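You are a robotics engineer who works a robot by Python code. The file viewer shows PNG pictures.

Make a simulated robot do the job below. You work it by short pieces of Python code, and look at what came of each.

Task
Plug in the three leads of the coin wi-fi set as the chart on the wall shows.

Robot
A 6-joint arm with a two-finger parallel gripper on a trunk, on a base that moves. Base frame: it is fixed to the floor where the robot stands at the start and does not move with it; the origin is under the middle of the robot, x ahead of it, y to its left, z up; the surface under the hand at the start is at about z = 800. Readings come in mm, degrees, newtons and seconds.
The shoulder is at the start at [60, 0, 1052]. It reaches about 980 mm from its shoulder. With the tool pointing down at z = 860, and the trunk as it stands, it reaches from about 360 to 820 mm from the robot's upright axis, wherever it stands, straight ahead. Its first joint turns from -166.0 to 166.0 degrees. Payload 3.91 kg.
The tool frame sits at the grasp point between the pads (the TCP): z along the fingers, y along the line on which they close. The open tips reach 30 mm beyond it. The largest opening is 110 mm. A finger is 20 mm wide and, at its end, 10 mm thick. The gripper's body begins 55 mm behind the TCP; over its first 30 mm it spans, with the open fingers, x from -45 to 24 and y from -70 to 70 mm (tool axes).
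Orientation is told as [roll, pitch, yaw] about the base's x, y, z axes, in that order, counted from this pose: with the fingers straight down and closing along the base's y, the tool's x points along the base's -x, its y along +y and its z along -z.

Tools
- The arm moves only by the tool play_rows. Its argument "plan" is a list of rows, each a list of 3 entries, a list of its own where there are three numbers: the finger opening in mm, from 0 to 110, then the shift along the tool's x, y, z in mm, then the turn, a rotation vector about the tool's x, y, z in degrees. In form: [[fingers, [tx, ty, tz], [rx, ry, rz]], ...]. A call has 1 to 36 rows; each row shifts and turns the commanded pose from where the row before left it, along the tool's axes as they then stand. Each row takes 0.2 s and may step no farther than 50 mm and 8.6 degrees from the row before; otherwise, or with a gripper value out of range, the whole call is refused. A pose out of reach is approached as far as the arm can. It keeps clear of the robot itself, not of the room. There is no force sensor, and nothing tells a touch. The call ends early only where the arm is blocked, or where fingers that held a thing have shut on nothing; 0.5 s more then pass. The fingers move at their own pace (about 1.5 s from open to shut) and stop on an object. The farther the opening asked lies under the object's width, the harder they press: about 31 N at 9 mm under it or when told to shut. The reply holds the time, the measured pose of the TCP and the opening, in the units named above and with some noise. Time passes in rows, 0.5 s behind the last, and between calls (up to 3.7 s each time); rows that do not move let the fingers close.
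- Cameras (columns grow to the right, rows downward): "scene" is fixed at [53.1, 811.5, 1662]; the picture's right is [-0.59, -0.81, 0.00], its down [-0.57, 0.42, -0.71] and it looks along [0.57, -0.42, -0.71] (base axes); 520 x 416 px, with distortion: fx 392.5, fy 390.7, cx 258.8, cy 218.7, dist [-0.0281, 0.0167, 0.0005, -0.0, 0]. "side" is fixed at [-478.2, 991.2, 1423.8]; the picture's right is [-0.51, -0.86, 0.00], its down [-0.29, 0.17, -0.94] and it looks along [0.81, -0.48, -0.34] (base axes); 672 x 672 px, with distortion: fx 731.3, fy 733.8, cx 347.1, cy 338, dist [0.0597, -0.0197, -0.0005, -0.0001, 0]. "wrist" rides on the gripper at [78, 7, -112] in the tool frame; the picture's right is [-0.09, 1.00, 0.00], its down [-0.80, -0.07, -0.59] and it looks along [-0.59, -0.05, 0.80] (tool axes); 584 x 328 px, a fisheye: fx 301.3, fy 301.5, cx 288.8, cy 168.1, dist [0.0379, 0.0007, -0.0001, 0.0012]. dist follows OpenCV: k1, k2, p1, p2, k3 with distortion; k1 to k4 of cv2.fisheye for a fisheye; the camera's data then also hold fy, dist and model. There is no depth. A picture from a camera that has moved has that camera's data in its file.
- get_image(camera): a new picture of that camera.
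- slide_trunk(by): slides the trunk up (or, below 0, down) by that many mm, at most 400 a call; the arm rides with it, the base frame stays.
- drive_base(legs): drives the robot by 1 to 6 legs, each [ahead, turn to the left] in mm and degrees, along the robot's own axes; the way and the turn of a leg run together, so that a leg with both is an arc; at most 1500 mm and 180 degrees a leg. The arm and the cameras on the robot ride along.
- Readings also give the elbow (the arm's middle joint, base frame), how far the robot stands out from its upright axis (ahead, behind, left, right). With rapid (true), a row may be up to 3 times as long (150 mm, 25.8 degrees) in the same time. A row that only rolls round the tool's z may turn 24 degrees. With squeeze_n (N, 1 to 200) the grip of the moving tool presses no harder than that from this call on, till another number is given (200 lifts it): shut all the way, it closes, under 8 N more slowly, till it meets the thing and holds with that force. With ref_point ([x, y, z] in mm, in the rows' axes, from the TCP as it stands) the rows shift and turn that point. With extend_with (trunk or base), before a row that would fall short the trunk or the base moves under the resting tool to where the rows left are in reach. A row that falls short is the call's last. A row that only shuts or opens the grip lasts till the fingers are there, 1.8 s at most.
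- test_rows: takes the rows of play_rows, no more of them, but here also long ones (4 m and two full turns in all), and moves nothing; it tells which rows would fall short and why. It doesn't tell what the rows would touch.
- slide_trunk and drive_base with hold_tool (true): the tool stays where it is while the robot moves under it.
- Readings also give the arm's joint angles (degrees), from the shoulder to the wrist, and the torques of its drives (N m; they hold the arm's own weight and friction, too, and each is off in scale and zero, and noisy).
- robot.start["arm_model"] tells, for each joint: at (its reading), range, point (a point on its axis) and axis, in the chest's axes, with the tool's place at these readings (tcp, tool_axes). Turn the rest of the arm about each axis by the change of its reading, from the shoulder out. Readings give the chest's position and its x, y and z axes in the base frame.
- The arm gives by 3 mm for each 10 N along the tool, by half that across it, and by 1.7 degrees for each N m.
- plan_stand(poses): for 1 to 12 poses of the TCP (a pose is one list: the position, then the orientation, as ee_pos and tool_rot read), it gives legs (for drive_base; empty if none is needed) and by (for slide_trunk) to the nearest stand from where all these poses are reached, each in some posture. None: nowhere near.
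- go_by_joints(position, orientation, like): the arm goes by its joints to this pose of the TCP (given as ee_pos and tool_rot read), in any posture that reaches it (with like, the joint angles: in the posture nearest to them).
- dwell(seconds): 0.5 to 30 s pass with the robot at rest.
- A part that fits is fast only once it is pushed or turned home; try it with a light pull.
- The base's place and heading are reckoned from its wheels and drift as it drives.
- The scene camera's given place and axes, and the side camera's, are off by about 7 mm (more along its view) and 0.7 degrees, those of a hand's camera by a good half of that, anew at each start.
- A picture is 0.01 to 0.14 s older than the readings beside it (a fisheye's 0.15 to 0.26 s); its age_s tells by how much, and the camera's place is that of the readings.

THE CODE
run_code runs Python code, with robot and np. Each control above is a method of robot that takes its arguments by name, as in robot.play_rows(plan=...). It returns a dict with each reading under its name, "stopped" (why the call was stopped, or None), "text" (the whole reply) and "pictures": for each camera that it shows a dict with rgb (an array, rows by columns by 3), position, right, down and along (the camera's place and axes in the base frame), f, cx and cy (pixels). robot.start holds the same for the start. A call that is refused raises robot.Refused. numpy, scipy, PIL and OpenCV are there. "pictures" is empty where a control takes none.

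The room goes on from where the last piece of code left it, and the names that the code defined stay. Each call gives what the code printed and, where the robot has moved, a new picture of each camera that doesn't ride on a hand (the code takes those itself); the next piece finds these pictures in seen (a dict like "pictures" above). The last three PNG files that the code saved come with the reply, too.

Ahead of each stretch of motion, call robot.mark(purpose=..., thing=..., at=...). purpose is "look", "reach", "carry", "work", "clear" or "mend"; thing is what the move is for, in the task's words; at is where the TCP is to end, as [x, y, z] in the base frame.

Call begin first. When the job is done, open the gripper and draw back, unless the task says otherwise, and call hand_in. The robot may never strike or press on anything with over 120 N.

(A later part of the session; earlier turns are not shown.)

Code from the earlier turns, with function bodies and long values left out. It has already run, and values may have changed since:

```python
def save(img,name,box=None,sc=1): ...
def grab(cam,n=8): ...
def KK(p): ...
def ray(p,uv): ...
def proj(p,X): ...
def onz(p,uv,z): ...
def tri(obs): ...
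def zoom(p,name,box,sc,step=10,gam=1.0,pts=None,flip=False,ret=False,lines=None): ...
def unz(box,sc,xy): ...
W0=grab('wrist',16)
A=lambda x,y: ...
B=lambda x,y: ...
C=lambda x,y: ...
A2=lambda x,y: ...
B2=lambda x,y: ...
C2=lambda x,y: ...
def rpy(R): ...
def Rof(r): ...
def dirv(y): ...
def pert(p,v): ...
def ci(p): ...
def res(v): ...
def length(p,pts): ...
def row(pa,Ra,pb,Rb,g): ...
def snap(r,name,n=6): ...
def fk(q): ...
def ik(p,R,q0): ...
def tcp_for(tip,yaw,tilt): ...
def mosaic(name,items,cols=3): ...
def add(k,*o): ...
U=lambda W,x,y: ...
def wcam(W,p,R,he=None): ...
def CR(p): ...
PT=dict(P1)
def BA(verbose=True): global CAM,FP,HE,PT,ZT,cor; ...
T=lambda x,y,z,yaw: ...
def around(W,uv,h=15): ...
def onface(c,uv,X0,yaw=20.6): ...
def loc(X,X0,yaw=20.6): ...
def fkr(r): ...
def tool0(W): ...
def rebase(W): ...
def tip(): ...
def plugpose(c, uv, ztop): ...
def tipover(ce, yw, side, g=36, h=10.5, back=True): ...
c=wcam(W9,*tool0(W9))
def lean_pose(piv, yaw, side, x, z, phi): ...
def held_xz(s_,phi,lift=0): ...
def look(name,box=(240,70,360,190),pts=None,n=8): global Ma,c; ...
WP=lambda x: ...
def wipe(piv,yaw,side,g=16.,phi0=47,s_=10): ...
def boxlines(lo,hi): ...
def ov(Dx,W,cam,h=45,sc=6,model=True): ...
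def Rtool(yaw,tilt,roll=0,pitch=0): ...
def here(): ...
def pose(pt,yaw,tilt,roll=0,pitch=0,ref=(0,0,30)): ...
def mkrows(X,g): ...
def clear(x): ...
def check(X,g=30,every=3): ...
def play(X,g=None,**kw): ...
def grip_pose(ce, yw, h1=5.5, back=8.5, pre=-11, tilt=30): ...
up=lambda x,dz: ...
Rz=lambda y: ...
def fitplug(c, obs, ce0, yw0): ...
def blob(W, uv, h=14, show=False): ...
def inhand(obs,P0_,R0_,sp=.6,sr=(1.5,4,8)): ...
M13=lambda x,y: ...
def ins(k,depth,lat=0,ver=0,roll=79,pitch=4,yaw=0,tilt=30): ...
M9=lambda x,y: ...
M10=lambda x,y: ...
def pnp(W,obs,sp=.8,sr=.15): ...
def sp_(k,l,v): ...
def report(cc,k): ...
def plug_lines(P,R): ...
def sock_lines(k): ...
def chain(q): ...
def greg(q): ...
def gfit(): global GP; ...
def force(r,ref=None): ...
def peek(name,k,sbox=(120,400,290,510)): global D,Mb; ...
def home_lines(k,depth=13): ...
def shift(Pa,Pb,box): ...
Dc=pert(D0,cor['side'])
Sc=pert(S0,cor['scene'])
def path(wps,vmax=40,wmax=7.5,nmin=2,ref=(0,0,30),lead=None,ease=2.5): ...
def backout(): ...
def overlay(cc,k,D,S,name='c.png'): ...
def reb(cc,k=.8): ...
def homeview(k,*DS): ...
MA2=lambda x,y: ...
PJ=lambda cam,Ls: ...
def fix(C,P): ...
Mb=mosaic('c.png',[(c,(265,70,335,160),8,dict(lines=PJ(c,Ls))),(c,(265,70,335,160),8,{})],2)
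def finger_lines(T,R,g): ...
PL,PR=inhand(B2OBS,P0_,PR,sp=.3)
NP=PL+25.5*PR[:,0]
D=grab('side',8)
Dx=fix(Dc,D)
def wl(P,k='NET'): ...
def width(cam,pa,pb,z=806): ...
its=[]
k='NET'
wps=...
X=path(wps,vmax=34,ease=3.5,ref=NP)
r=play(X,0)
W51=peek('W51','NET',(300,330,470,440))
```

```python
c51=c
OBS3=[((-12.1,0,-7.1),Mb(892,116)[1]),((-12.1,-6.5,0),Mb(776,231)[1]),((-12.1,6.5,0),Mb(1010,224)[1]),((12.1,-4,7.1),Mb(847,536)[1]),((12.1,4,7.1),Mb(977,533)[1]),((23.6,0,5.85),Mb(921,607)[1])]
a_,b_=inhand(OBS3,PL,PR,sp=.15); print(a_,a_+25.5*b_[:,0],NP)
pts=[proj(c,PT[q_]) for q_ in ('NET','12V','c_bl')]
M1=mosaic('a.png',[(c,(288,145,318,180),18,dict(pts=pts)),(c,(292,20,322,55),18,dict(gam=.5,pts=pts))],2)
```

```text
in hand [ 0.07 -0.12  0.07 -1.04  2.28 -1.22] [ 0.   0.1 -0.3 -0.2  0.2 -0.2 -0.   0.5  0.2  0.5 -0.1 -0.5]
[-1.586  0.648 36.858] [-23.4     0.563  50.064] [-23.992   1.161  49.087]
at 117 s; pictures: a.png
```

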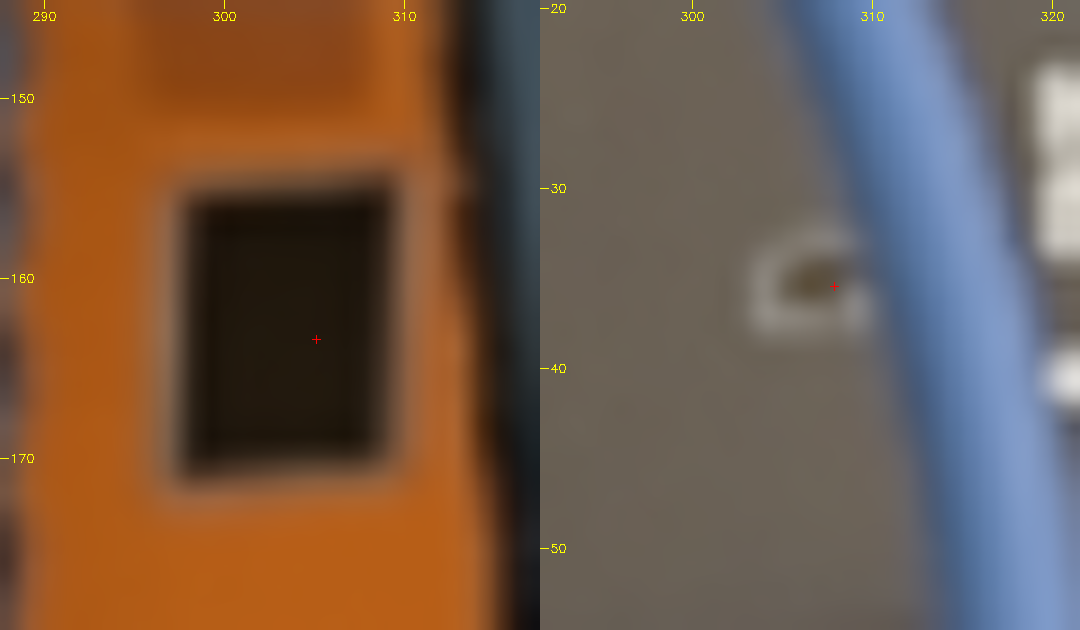

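```python
PL,PR=a_,b_; NP=PL+25.5*PR[:,0]
cc=pnp(W51,[(PT['NET'],M1(286,330)[1],.15),(PT['12V'],M1(812,282)[1],.5)])
report(cc,k)
S=grab('scene',8)
overlay(cc,k,D,S)
```

```text
pnp [ 0.46 -0.17  1.09  0.03 -0.05 -0.01] [ 0.2  0.1 -0.1 -0.1]
nose [-27.41   1.76   6.07] cmd [-27.17   1.09   8.33] ang [88.5 12.9  1.3] low 10.2
at 117 s; pictures: c.png
```

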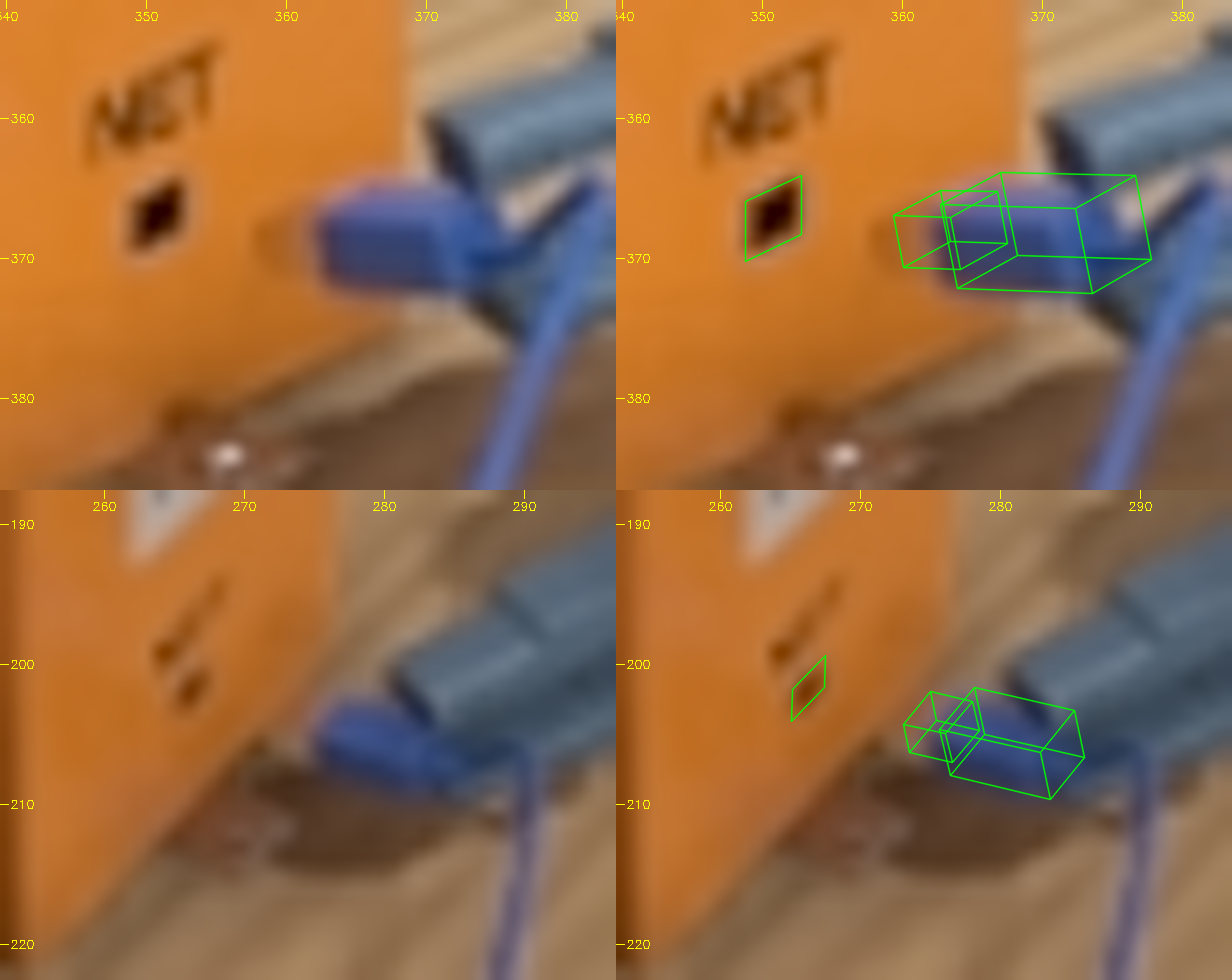

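```python
Dx=fix(Dc,D); Sx=fix(Sc,S); D51,S51=Dx,Sx
print(cc.keys())
def toolof(cam):
    c0=wcam(W0,np.zeros(3),np.eye(3))
    A0=np.array([c0['right'],c0['down'],c0['along']]).T; A1=np.array([cam['right'],cam['down'],cam['along']]).T
    R=A1@np.linalg.inv(A0); return np.array(cam['position'])-R@np.array(c0['position']),R
T_,R_=toolof(cc); print(T_,tool0(W51)[0])
ry=(T_+R_@NP-np.array(cc['position'])); ry/=np.linalg.norm(ry); print(wl(PT['NET']+10*ry))
its=[]
for t_ in (0,2.7):
    FL=finger_lines(T_+t_*ry,R_,12.4)+plug_lines(T_+R_@PL+t_*ry,R_@PR)
    its+=[(Dx,(345,352,390,380),14,dict(lines=PJ(Dx,FL))),(Sx,(260,188,300,216),14,dict(lines=PJ(Sx,FL)))]
its+=[(Dx,(345,352,390,380),14,{}),(Sx,(260,188,300,216),14,{})]
M2=mosaic('a.png',its,2)
```

```text
dict_keys(['f', 'fy', 'cx', 'cy', 'dist', 'model', 'img', 'position', 'right', 'down', 'along', 'tp', 'tR', 'M'])
[696.57  211.754 857.06 ] [696.113 211.926 855.967]
[ 8.5  4.7 -2.5]
at 117 s; pictures: a.png
```

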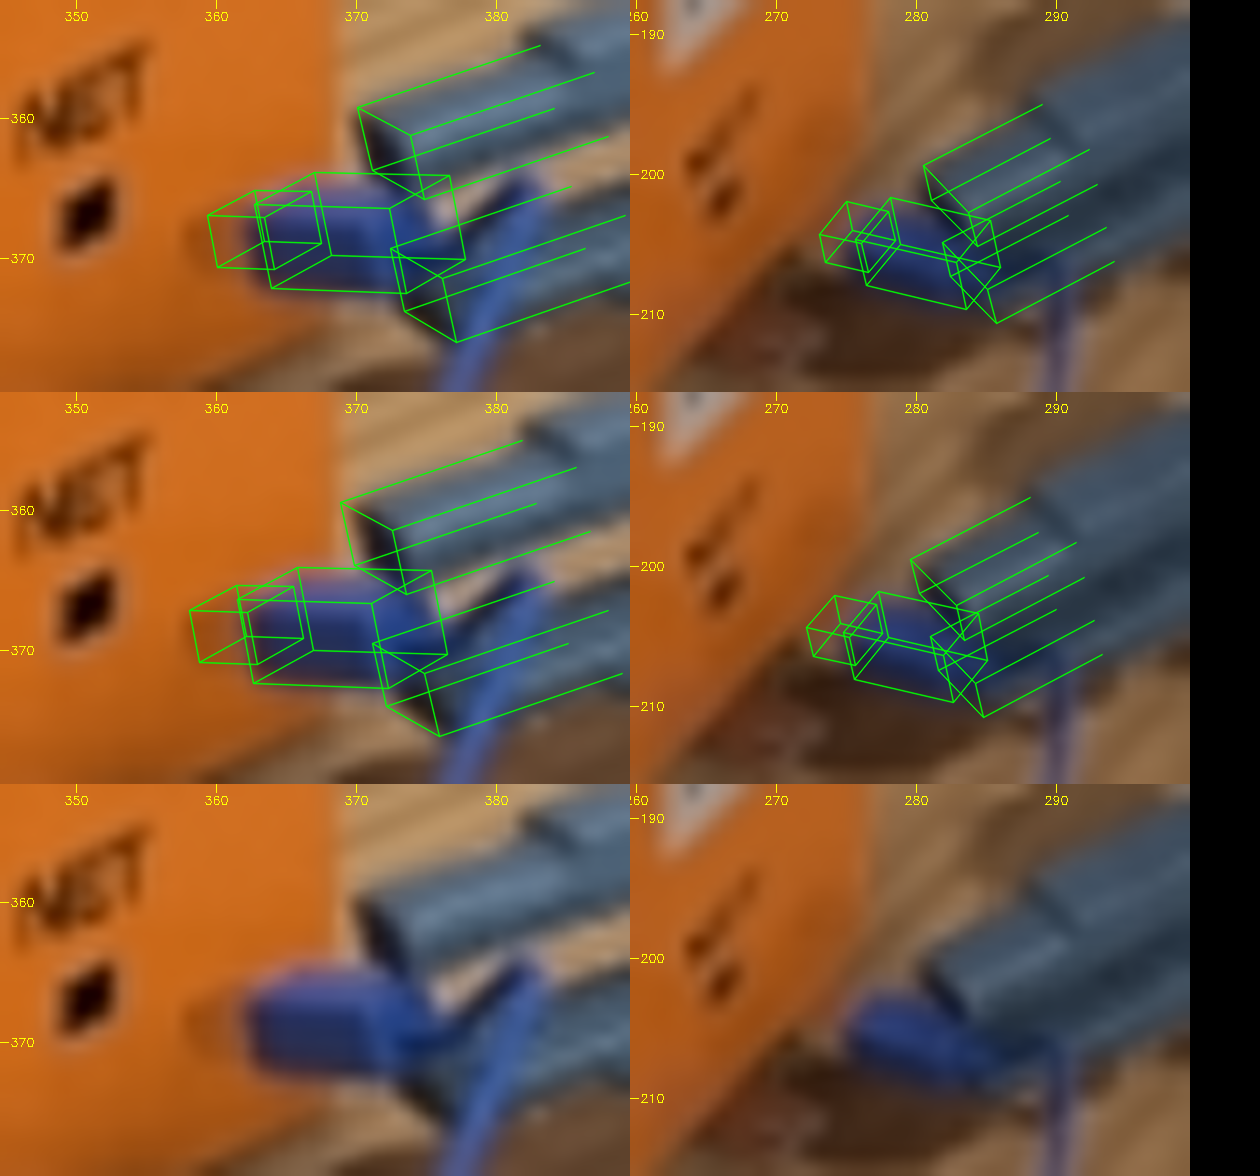

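```python
PL=PL+2.3*(R_.T@ry); NP=PL+25.5*PR[:,0]; print(PL,NP)
report(cc,k)
reb(cc,.7)
X=path([ins(k,-14,0.5,4.5,85,12),ins(k,-6,0,1.2,84,10.8)],vmax=8,ref=NP)
print([np.round(clear(x),1) for x in X])
r=play(X,0)
W52=peek('W52','NET',(300,330,470,440))
force(r)
```

```text
[-2.809  0.618 38.806] [-24.623   0.533  52.011]
nose [-25.46   2.84   5.5 ] cmd [-25.22   2.15   7.77] ang [88.5 12.9  1.3] low 10.2
[array([10.6, 28. , 56. ]), array([ 9.9, 27. , 52. ]), array([ 7.8, 24. , 45. ]), array([ 6.2, 23. , 40. ]), array([ 5.6, 22. , 39. ])]
t 118.2 stopped None rows 5 open 12.3 cmd [715.4  215.96 851.85  20.6   30.    84.    10.8 ] 
 meas-cmd [ 0.5   0.04 -1.55] [0.21 0.1  0.1 ] fk-cmd [ 0.26  0.31 -0.4 ] 
 q [24.5, 46.0, 0.0, 95.7, 86.5, 79.4, -44.4] tq [1.1, -24.38, -0.65, -4.94, 0.88, 0.95, -0.09] chest z 904.7
tool-cmd [ 0.28  0.03 -1.31]
nose [-5.79  0.02 -0.09] cmd [-6.   0.   1.2] ang [87.6 11.2  1.3] low 4.1
force on hand (in,left,up) [-0.   0.3 -0.4] dtq [ 0.18 -0.02 -0.04  0.12  0.07 -0.03] misfit [-0.1 -0.7 -0.5 -0.4 -0.2  0.5]
at 118 s; pictures: scene, side, b.png, a.png, c.png
```

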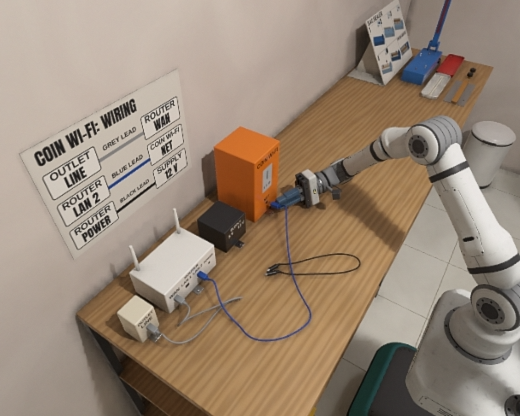

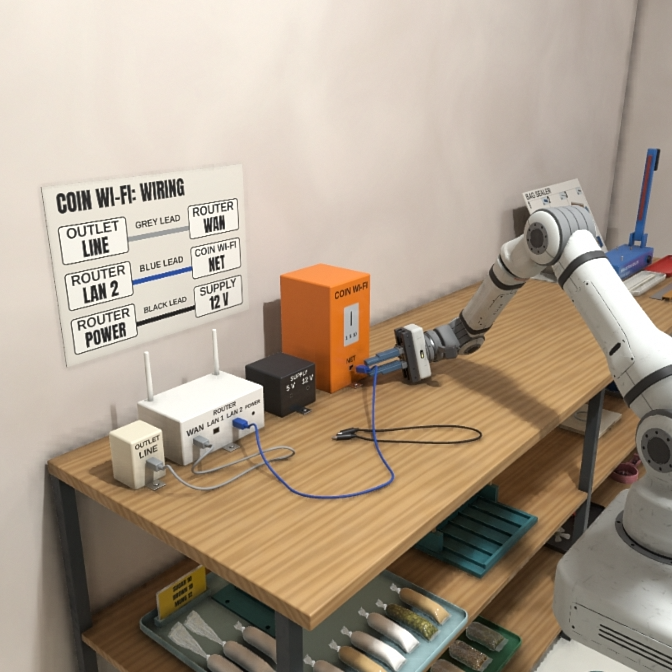

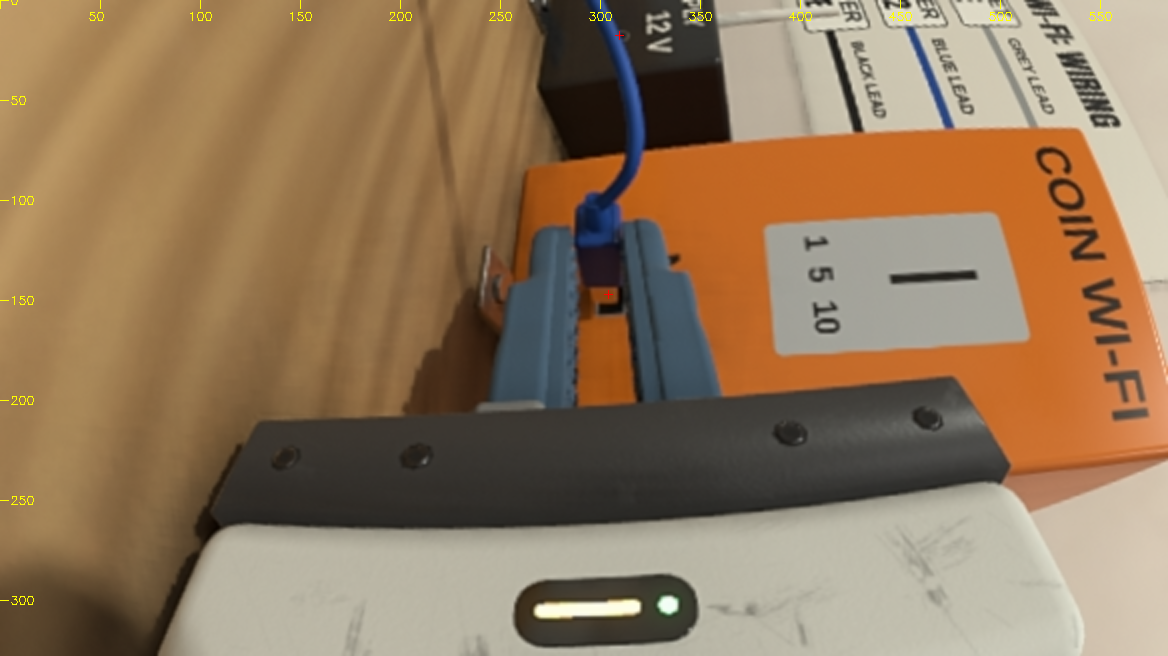

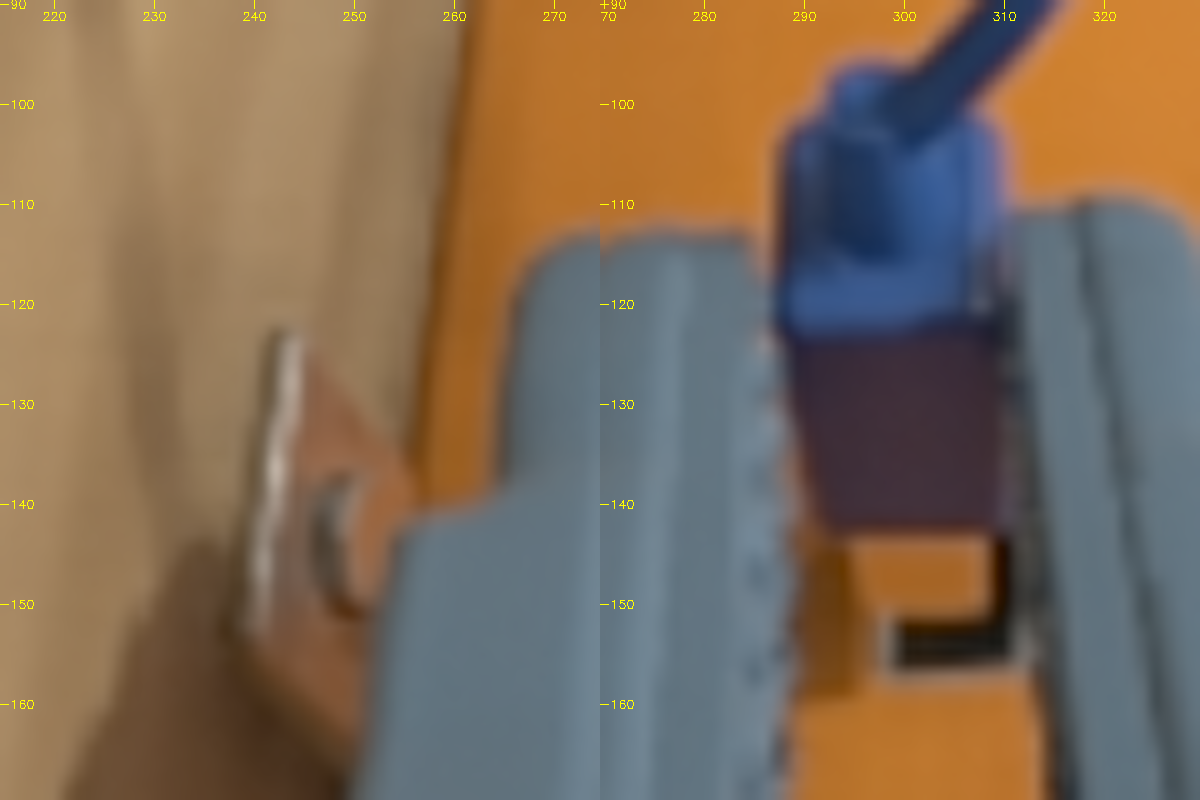

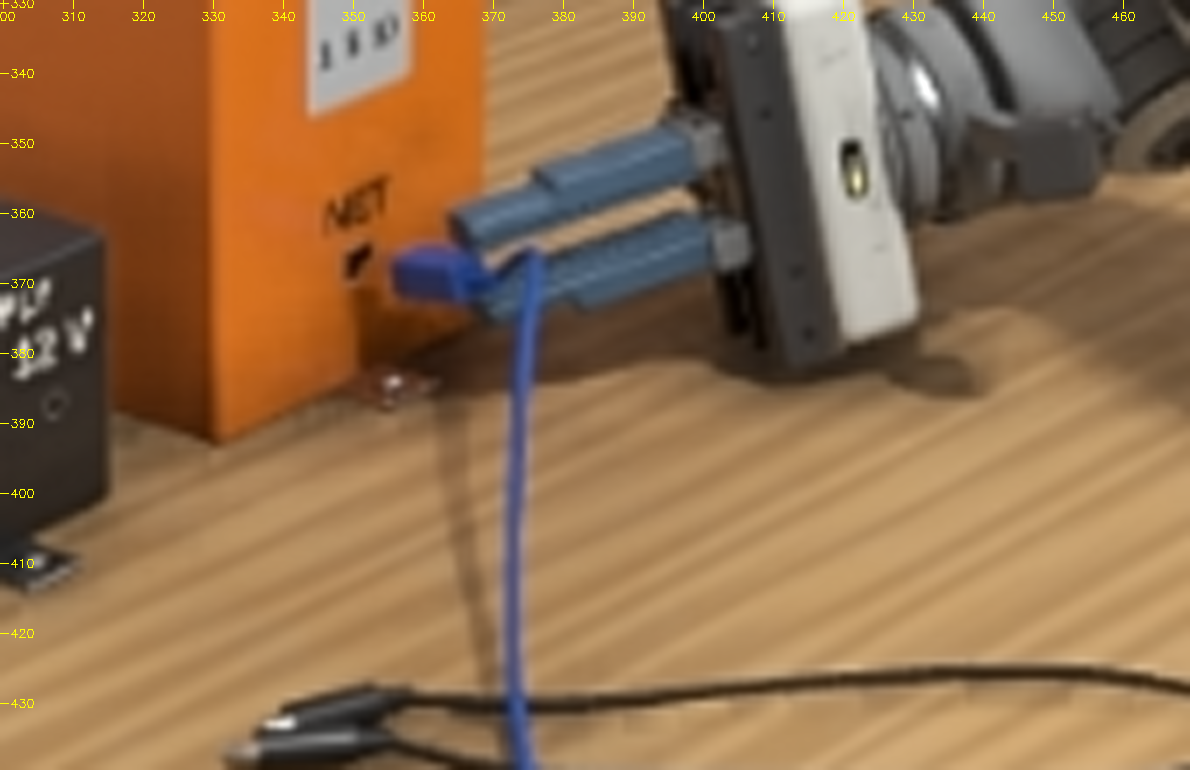

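```python
cc=pnp(W52,[(sp_(k,-6.6,0),Mb(950,669)[1],.15)])
report(cc,k)
S=grab('scene',8)
overlay(cc,k,D,S)
```

```text
pnp [-0.5   0.26 -0.69 -0.02  0.02  0.02] [-0.1 -0.1]
nose [-6.18  0.46 -0.81] cmd [-6.   0.   1.2] ang [87.5 11.2  1.3] low 3.5
at 118 s; pictures: c.png
```

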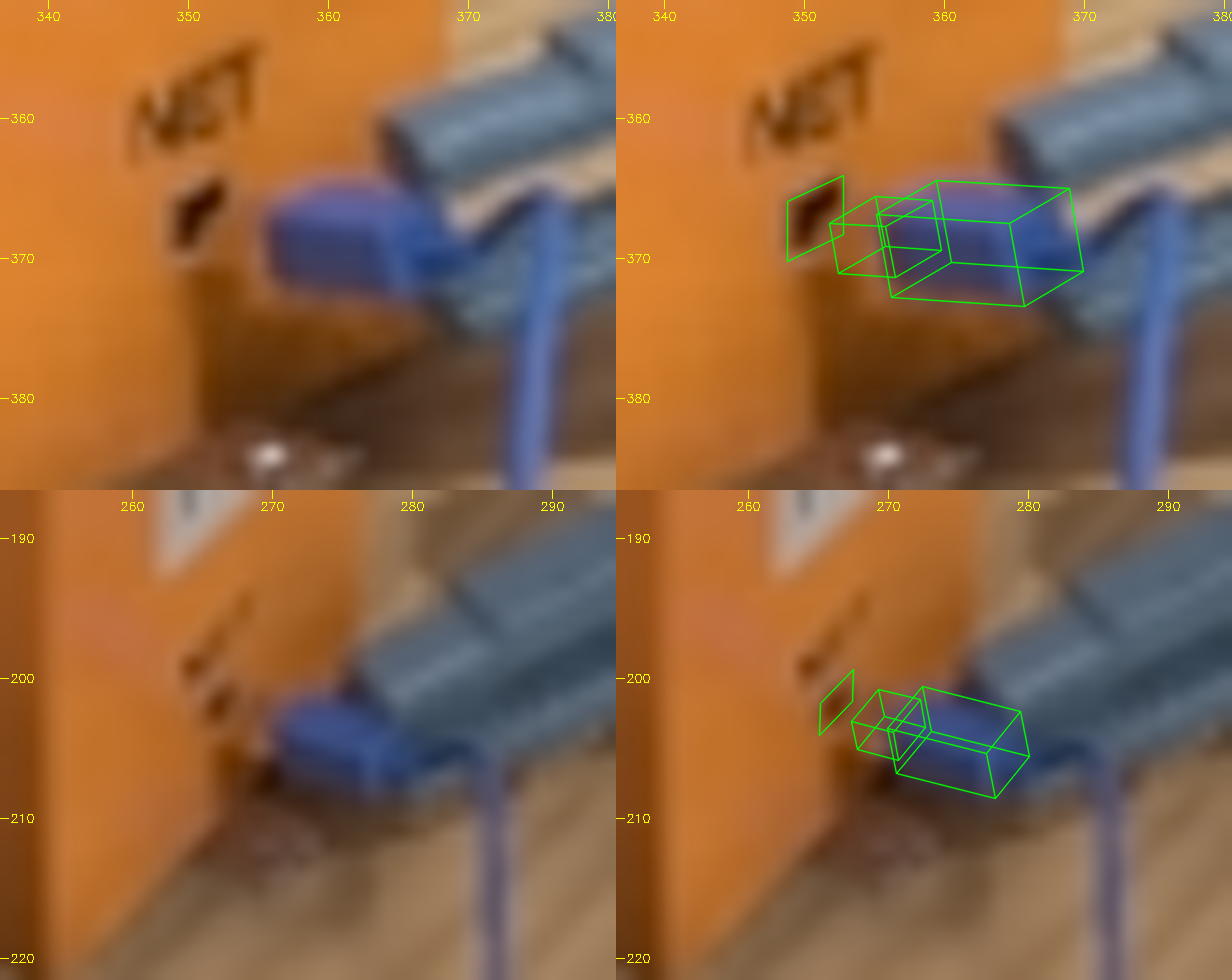

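```python
reb(cc,.9)
X=np.array([ins(k,d,-.3,v,ro,p,-.4) for d,v,ro,p in [(-3.5,.3,84,10.6),(-.5,-.2,84,10.4),(2.2,-.4,84,10.2),(5,-.6,83.6,9.7)]])
robot.mark(purpose='work',thing='blue lead plug into COIN WI-FI NET',at=[float(v) for v in ins(k,14,-.8,0,77.5,1.5,-1)[:3]])
r=play(X,0)
W53=peek('W53','NET',(300,330,470,440))
force(r)
```

```text
t 119.3 stopped None rows 4 open 12.3 cmd [725.3  219.73 849.39  20.2   30.    83.6    9.7 ] 
 meas-cmd [-3.4   0.07 -0.29] [0.2  0.15 0.51] fk-cmd [-2.75 -0.07 -0.43] 
 q [24.1, 47.1, 0.0, 93.8, 86.7, 79.4, -44.5] tq [1.23, -23.22, -0.55, -6.03, 1.55, -0.2, -0.03] chest z 904.0
tool-cmd [-2.85 -0.44 -0.64]
nose [ 1.8   0.82 -1.27] cmd [ 5.  -0.3 -0.6] ang [87.2 10.2  1.4] low 2.4
force on hand (in,left,up) [-5.6  0.7  1.9] dtq [ 0.31  1.48 -1.06  0.78 -1.07  0.03] misfit [-0.2 -1.8 -0.1 -0.6 -0.7  0. ]
at 119 s; pictures: scene, side, b.png, a.png, c.png
```

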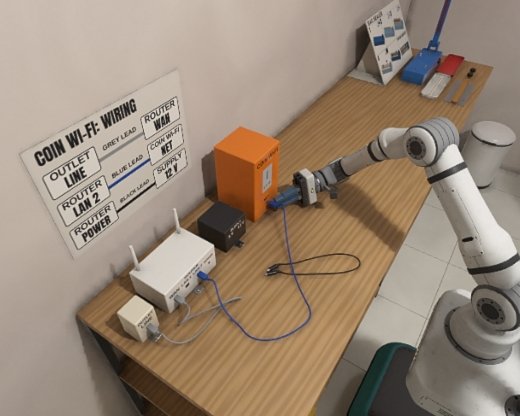

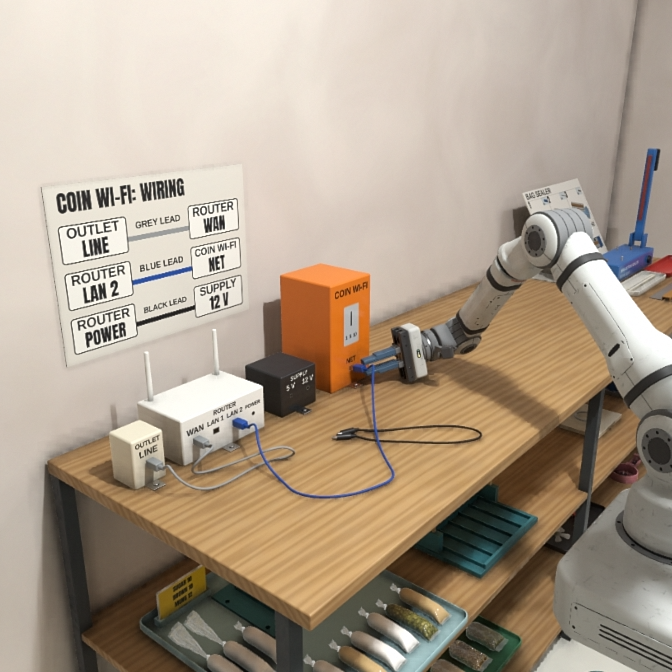

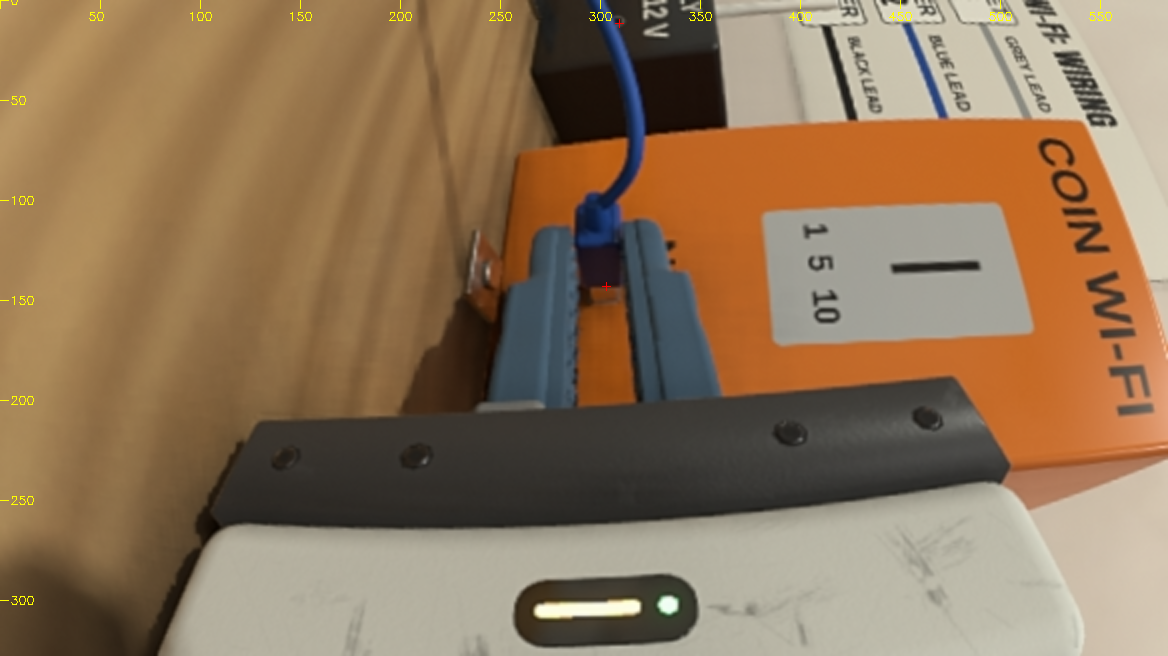

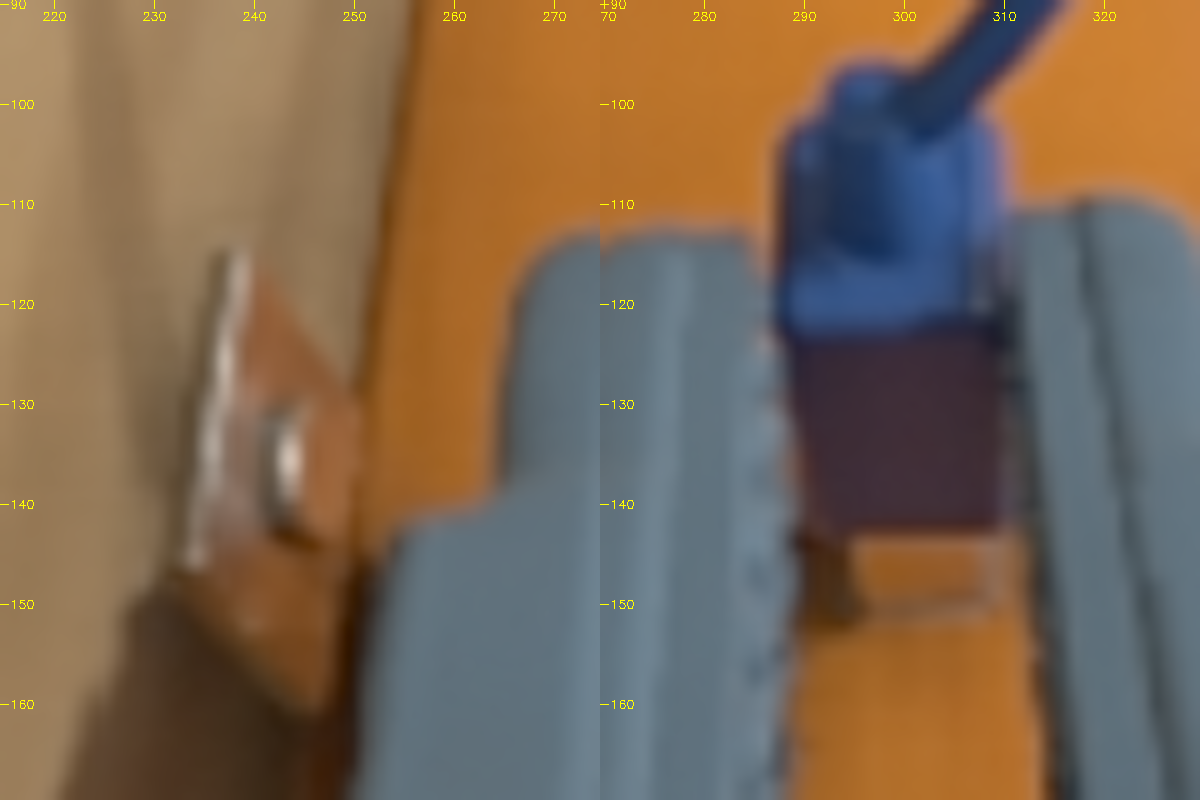

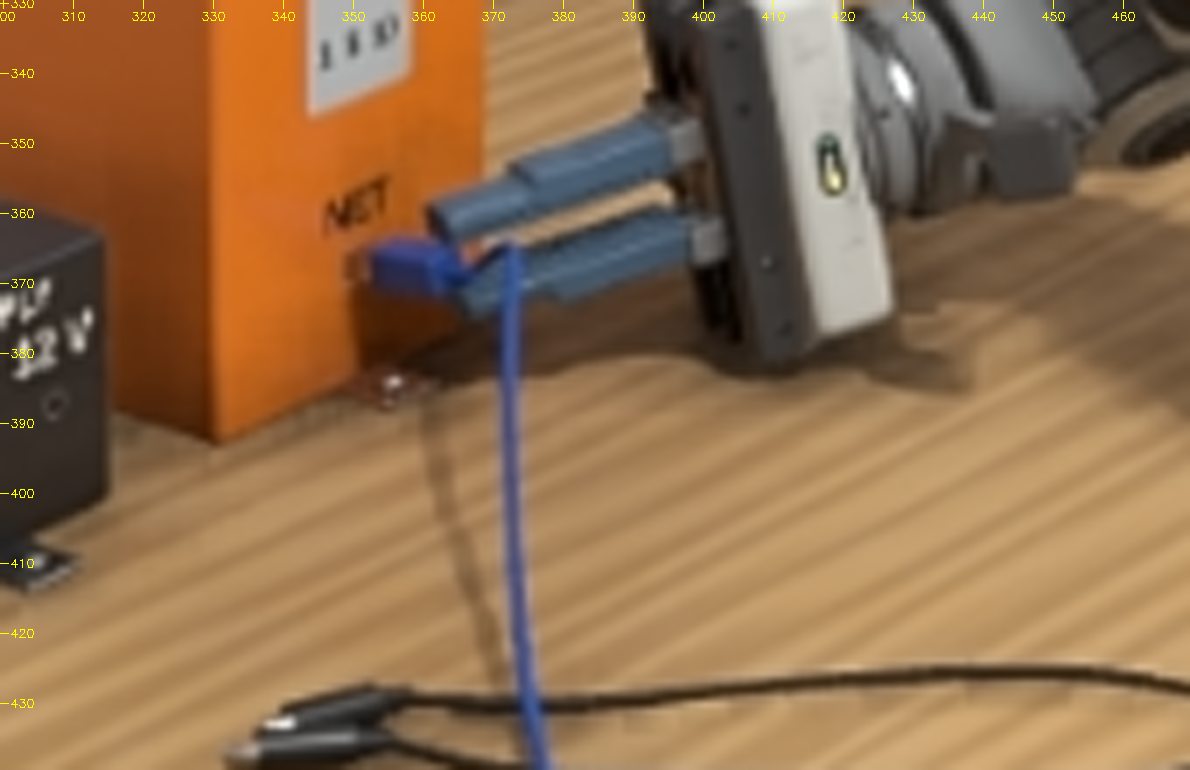

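```python
X=np.array([ins(k,d,-.2,v,ro,p,yw_) for d,v,ro,p,yw_ in [(7,-.3,82.7,8.5,-.6),(8.5,0,81.2,6.6,-.8),(10,0,79.6,4.6,-1.),(11.5,0,78,2.8,-1.2),(13,0,77,1.6,-1.3),(14.5,0,77,1.6,-1.4)]])
r=play(X,0,squeeze_n=18)
W54=peek('W54','NET',(300,330,470,440))
force(r)
```

```text
t 120.8 stopped None rows 6 open 12.4 cmd [732.23 223.95 847.1   19.2   30.    77.     1.6 ] 
 meas-cmd [-4.93 -3.25  0.6 ] [-0.19  0.71  0.66] fk-cmd [-5.93 -4.18 -1.  ] 
 q [23.8, 46.2, 0.0, 94.8, 87.4, 76.1, -54.5] tq [-2.99, -27.41, -0.6, -8.92, 3.05, 0.02, -0.19] chest z 904.0
tool-cmd [-5.5  -3.61 -0.52]
nose [ 7.65 -1.13 -1.07] cmd [14.5 -0.2  0. ] ang [80.2  2.7  0.3] low 3.0
force on hand (in,left,up) [-14.9  -4.9  -1.5] dtq [-3.91 -2.89 -3.91  2.29 -0.84 -0.13] misfit [ 0.4  3.4 -0.8  0.8  1.4  1.2]
at 121 s; pictures: scene, side, b.png, a.png, c.png
```

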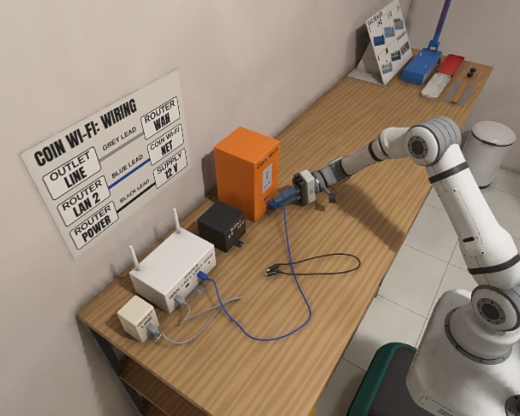

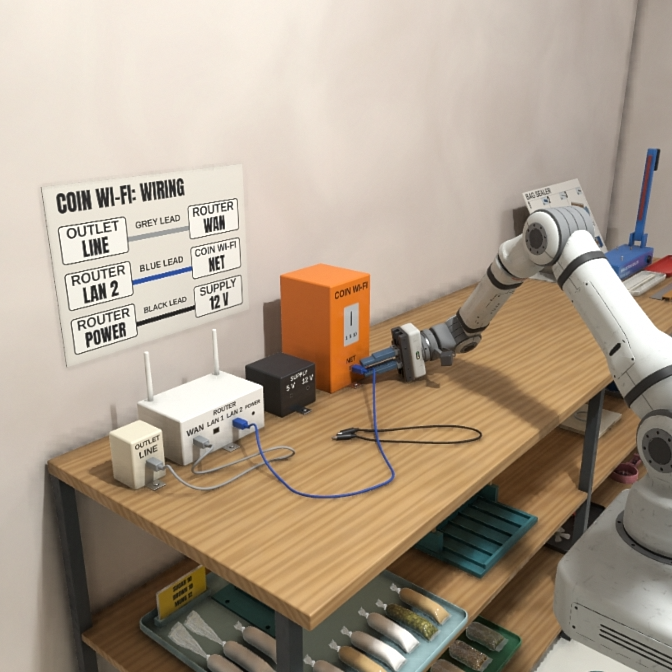

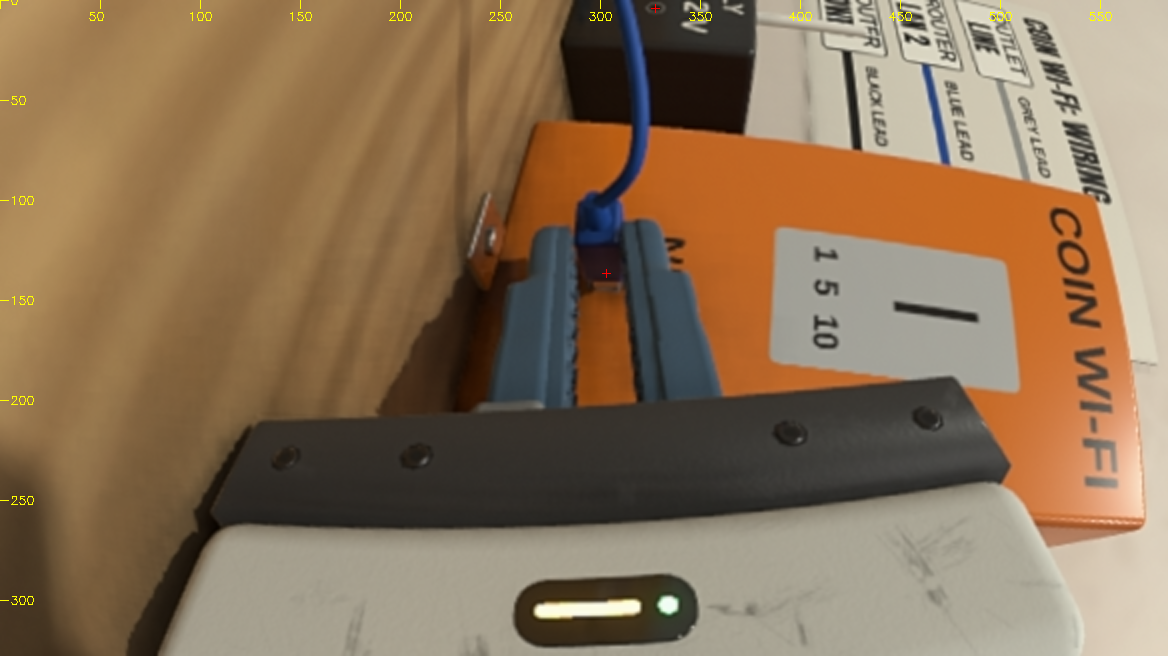

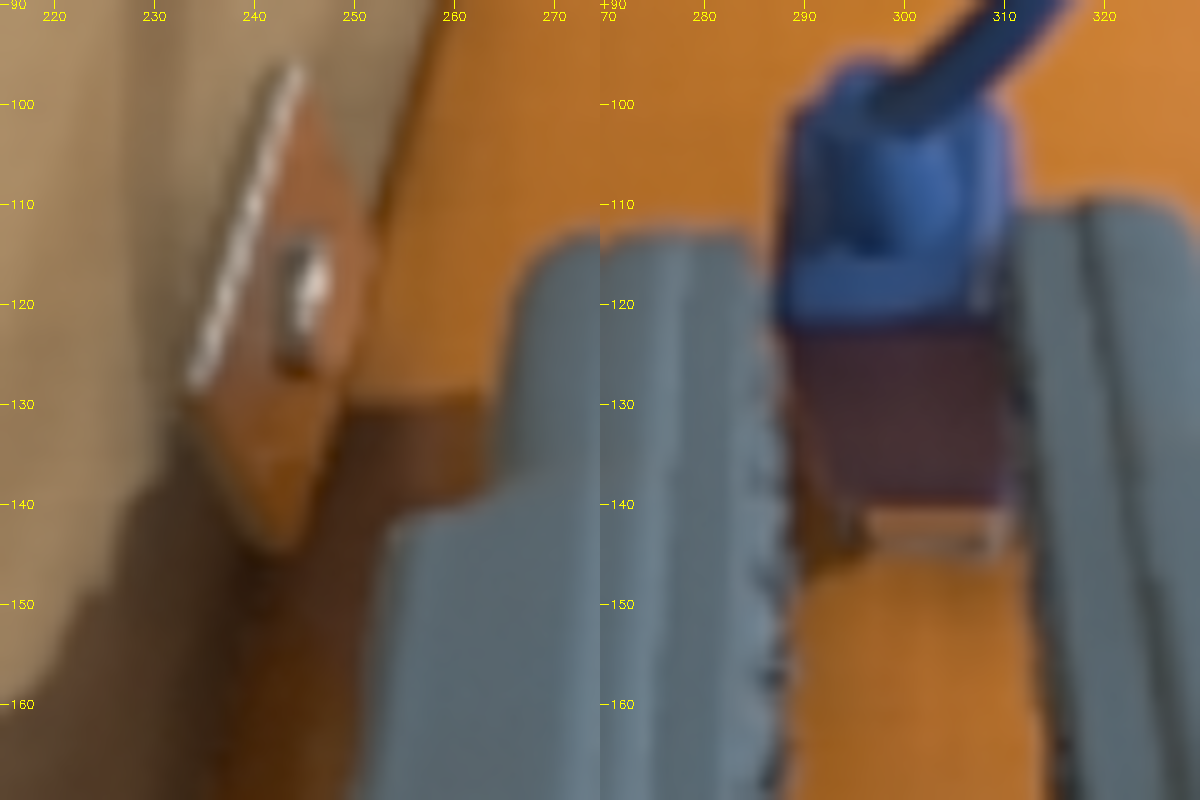

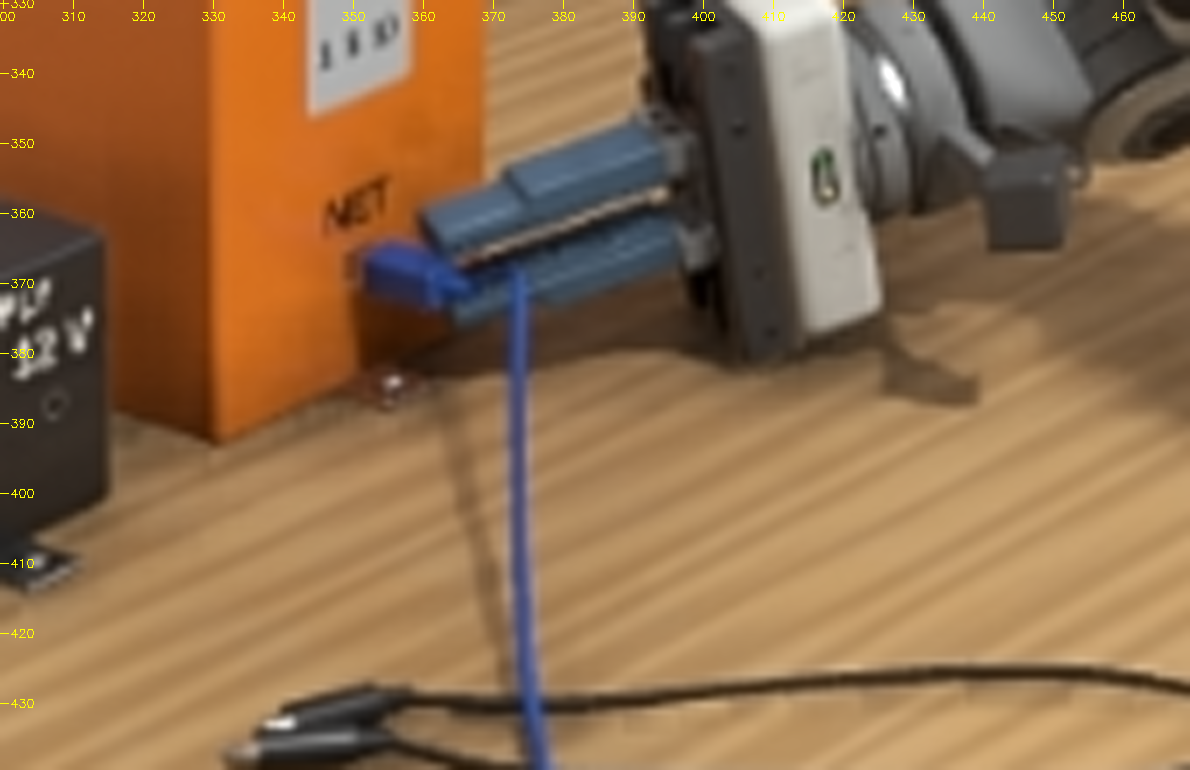

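```python
X=np.array([ins(k,d,l_,0.1,77.5,1.4,yw_) for d,l_,yw_ in [(15.5,-.7,-1.6),(17,-1,-1.8),(19,-1.1,-2.0),(21,-1.1,-2.2),(23,-1.1,-2.4),(25,-1.1,-2.6),(27,-1.1,-2.8)]])
r=play(X,0,squeeze_n=30)
W55=peek('W55','NET',(300,330,470,440))
force(r)
S=grab('scene',8); A55=(D,S)
```

```text
t 122.5 stopped None rows 7 open 12.2 cmd [743.12 228.28 846.76  17.8   30.    77.5    1.4 ] 
 meas-cmd [-9.42 -7.68  1.34] [-0.03  1.12  1.52] fk-cmd [-9.18 -7.08 -0.3 ] 
 q [23.7, 47.0, 0.0, 93.3, 87.8, 76.2, -53.4] tq [-3.77, -27.36, -0.18, -13.38, 5.64, -1.74, -0.17] chest z 904.1
tool-cmd [-9.59 -7.87 -0.08]
nose [14.24 -3.68 -0.72] cmd [27.  -1.1  0.1] ang [80.9  2.9 -0. ] low 2.7
force on hand (in,left,up) [-30.4  -5.3  -1.2] dtq [-4.69 -2.58 -8.31  4.87 -2.6  -0.11] misfit [ 0.   0.4 -0.3  0.1  0.2  0.7]
at 123 s; pictures: scene, side, b.png, a.png, c.png
```

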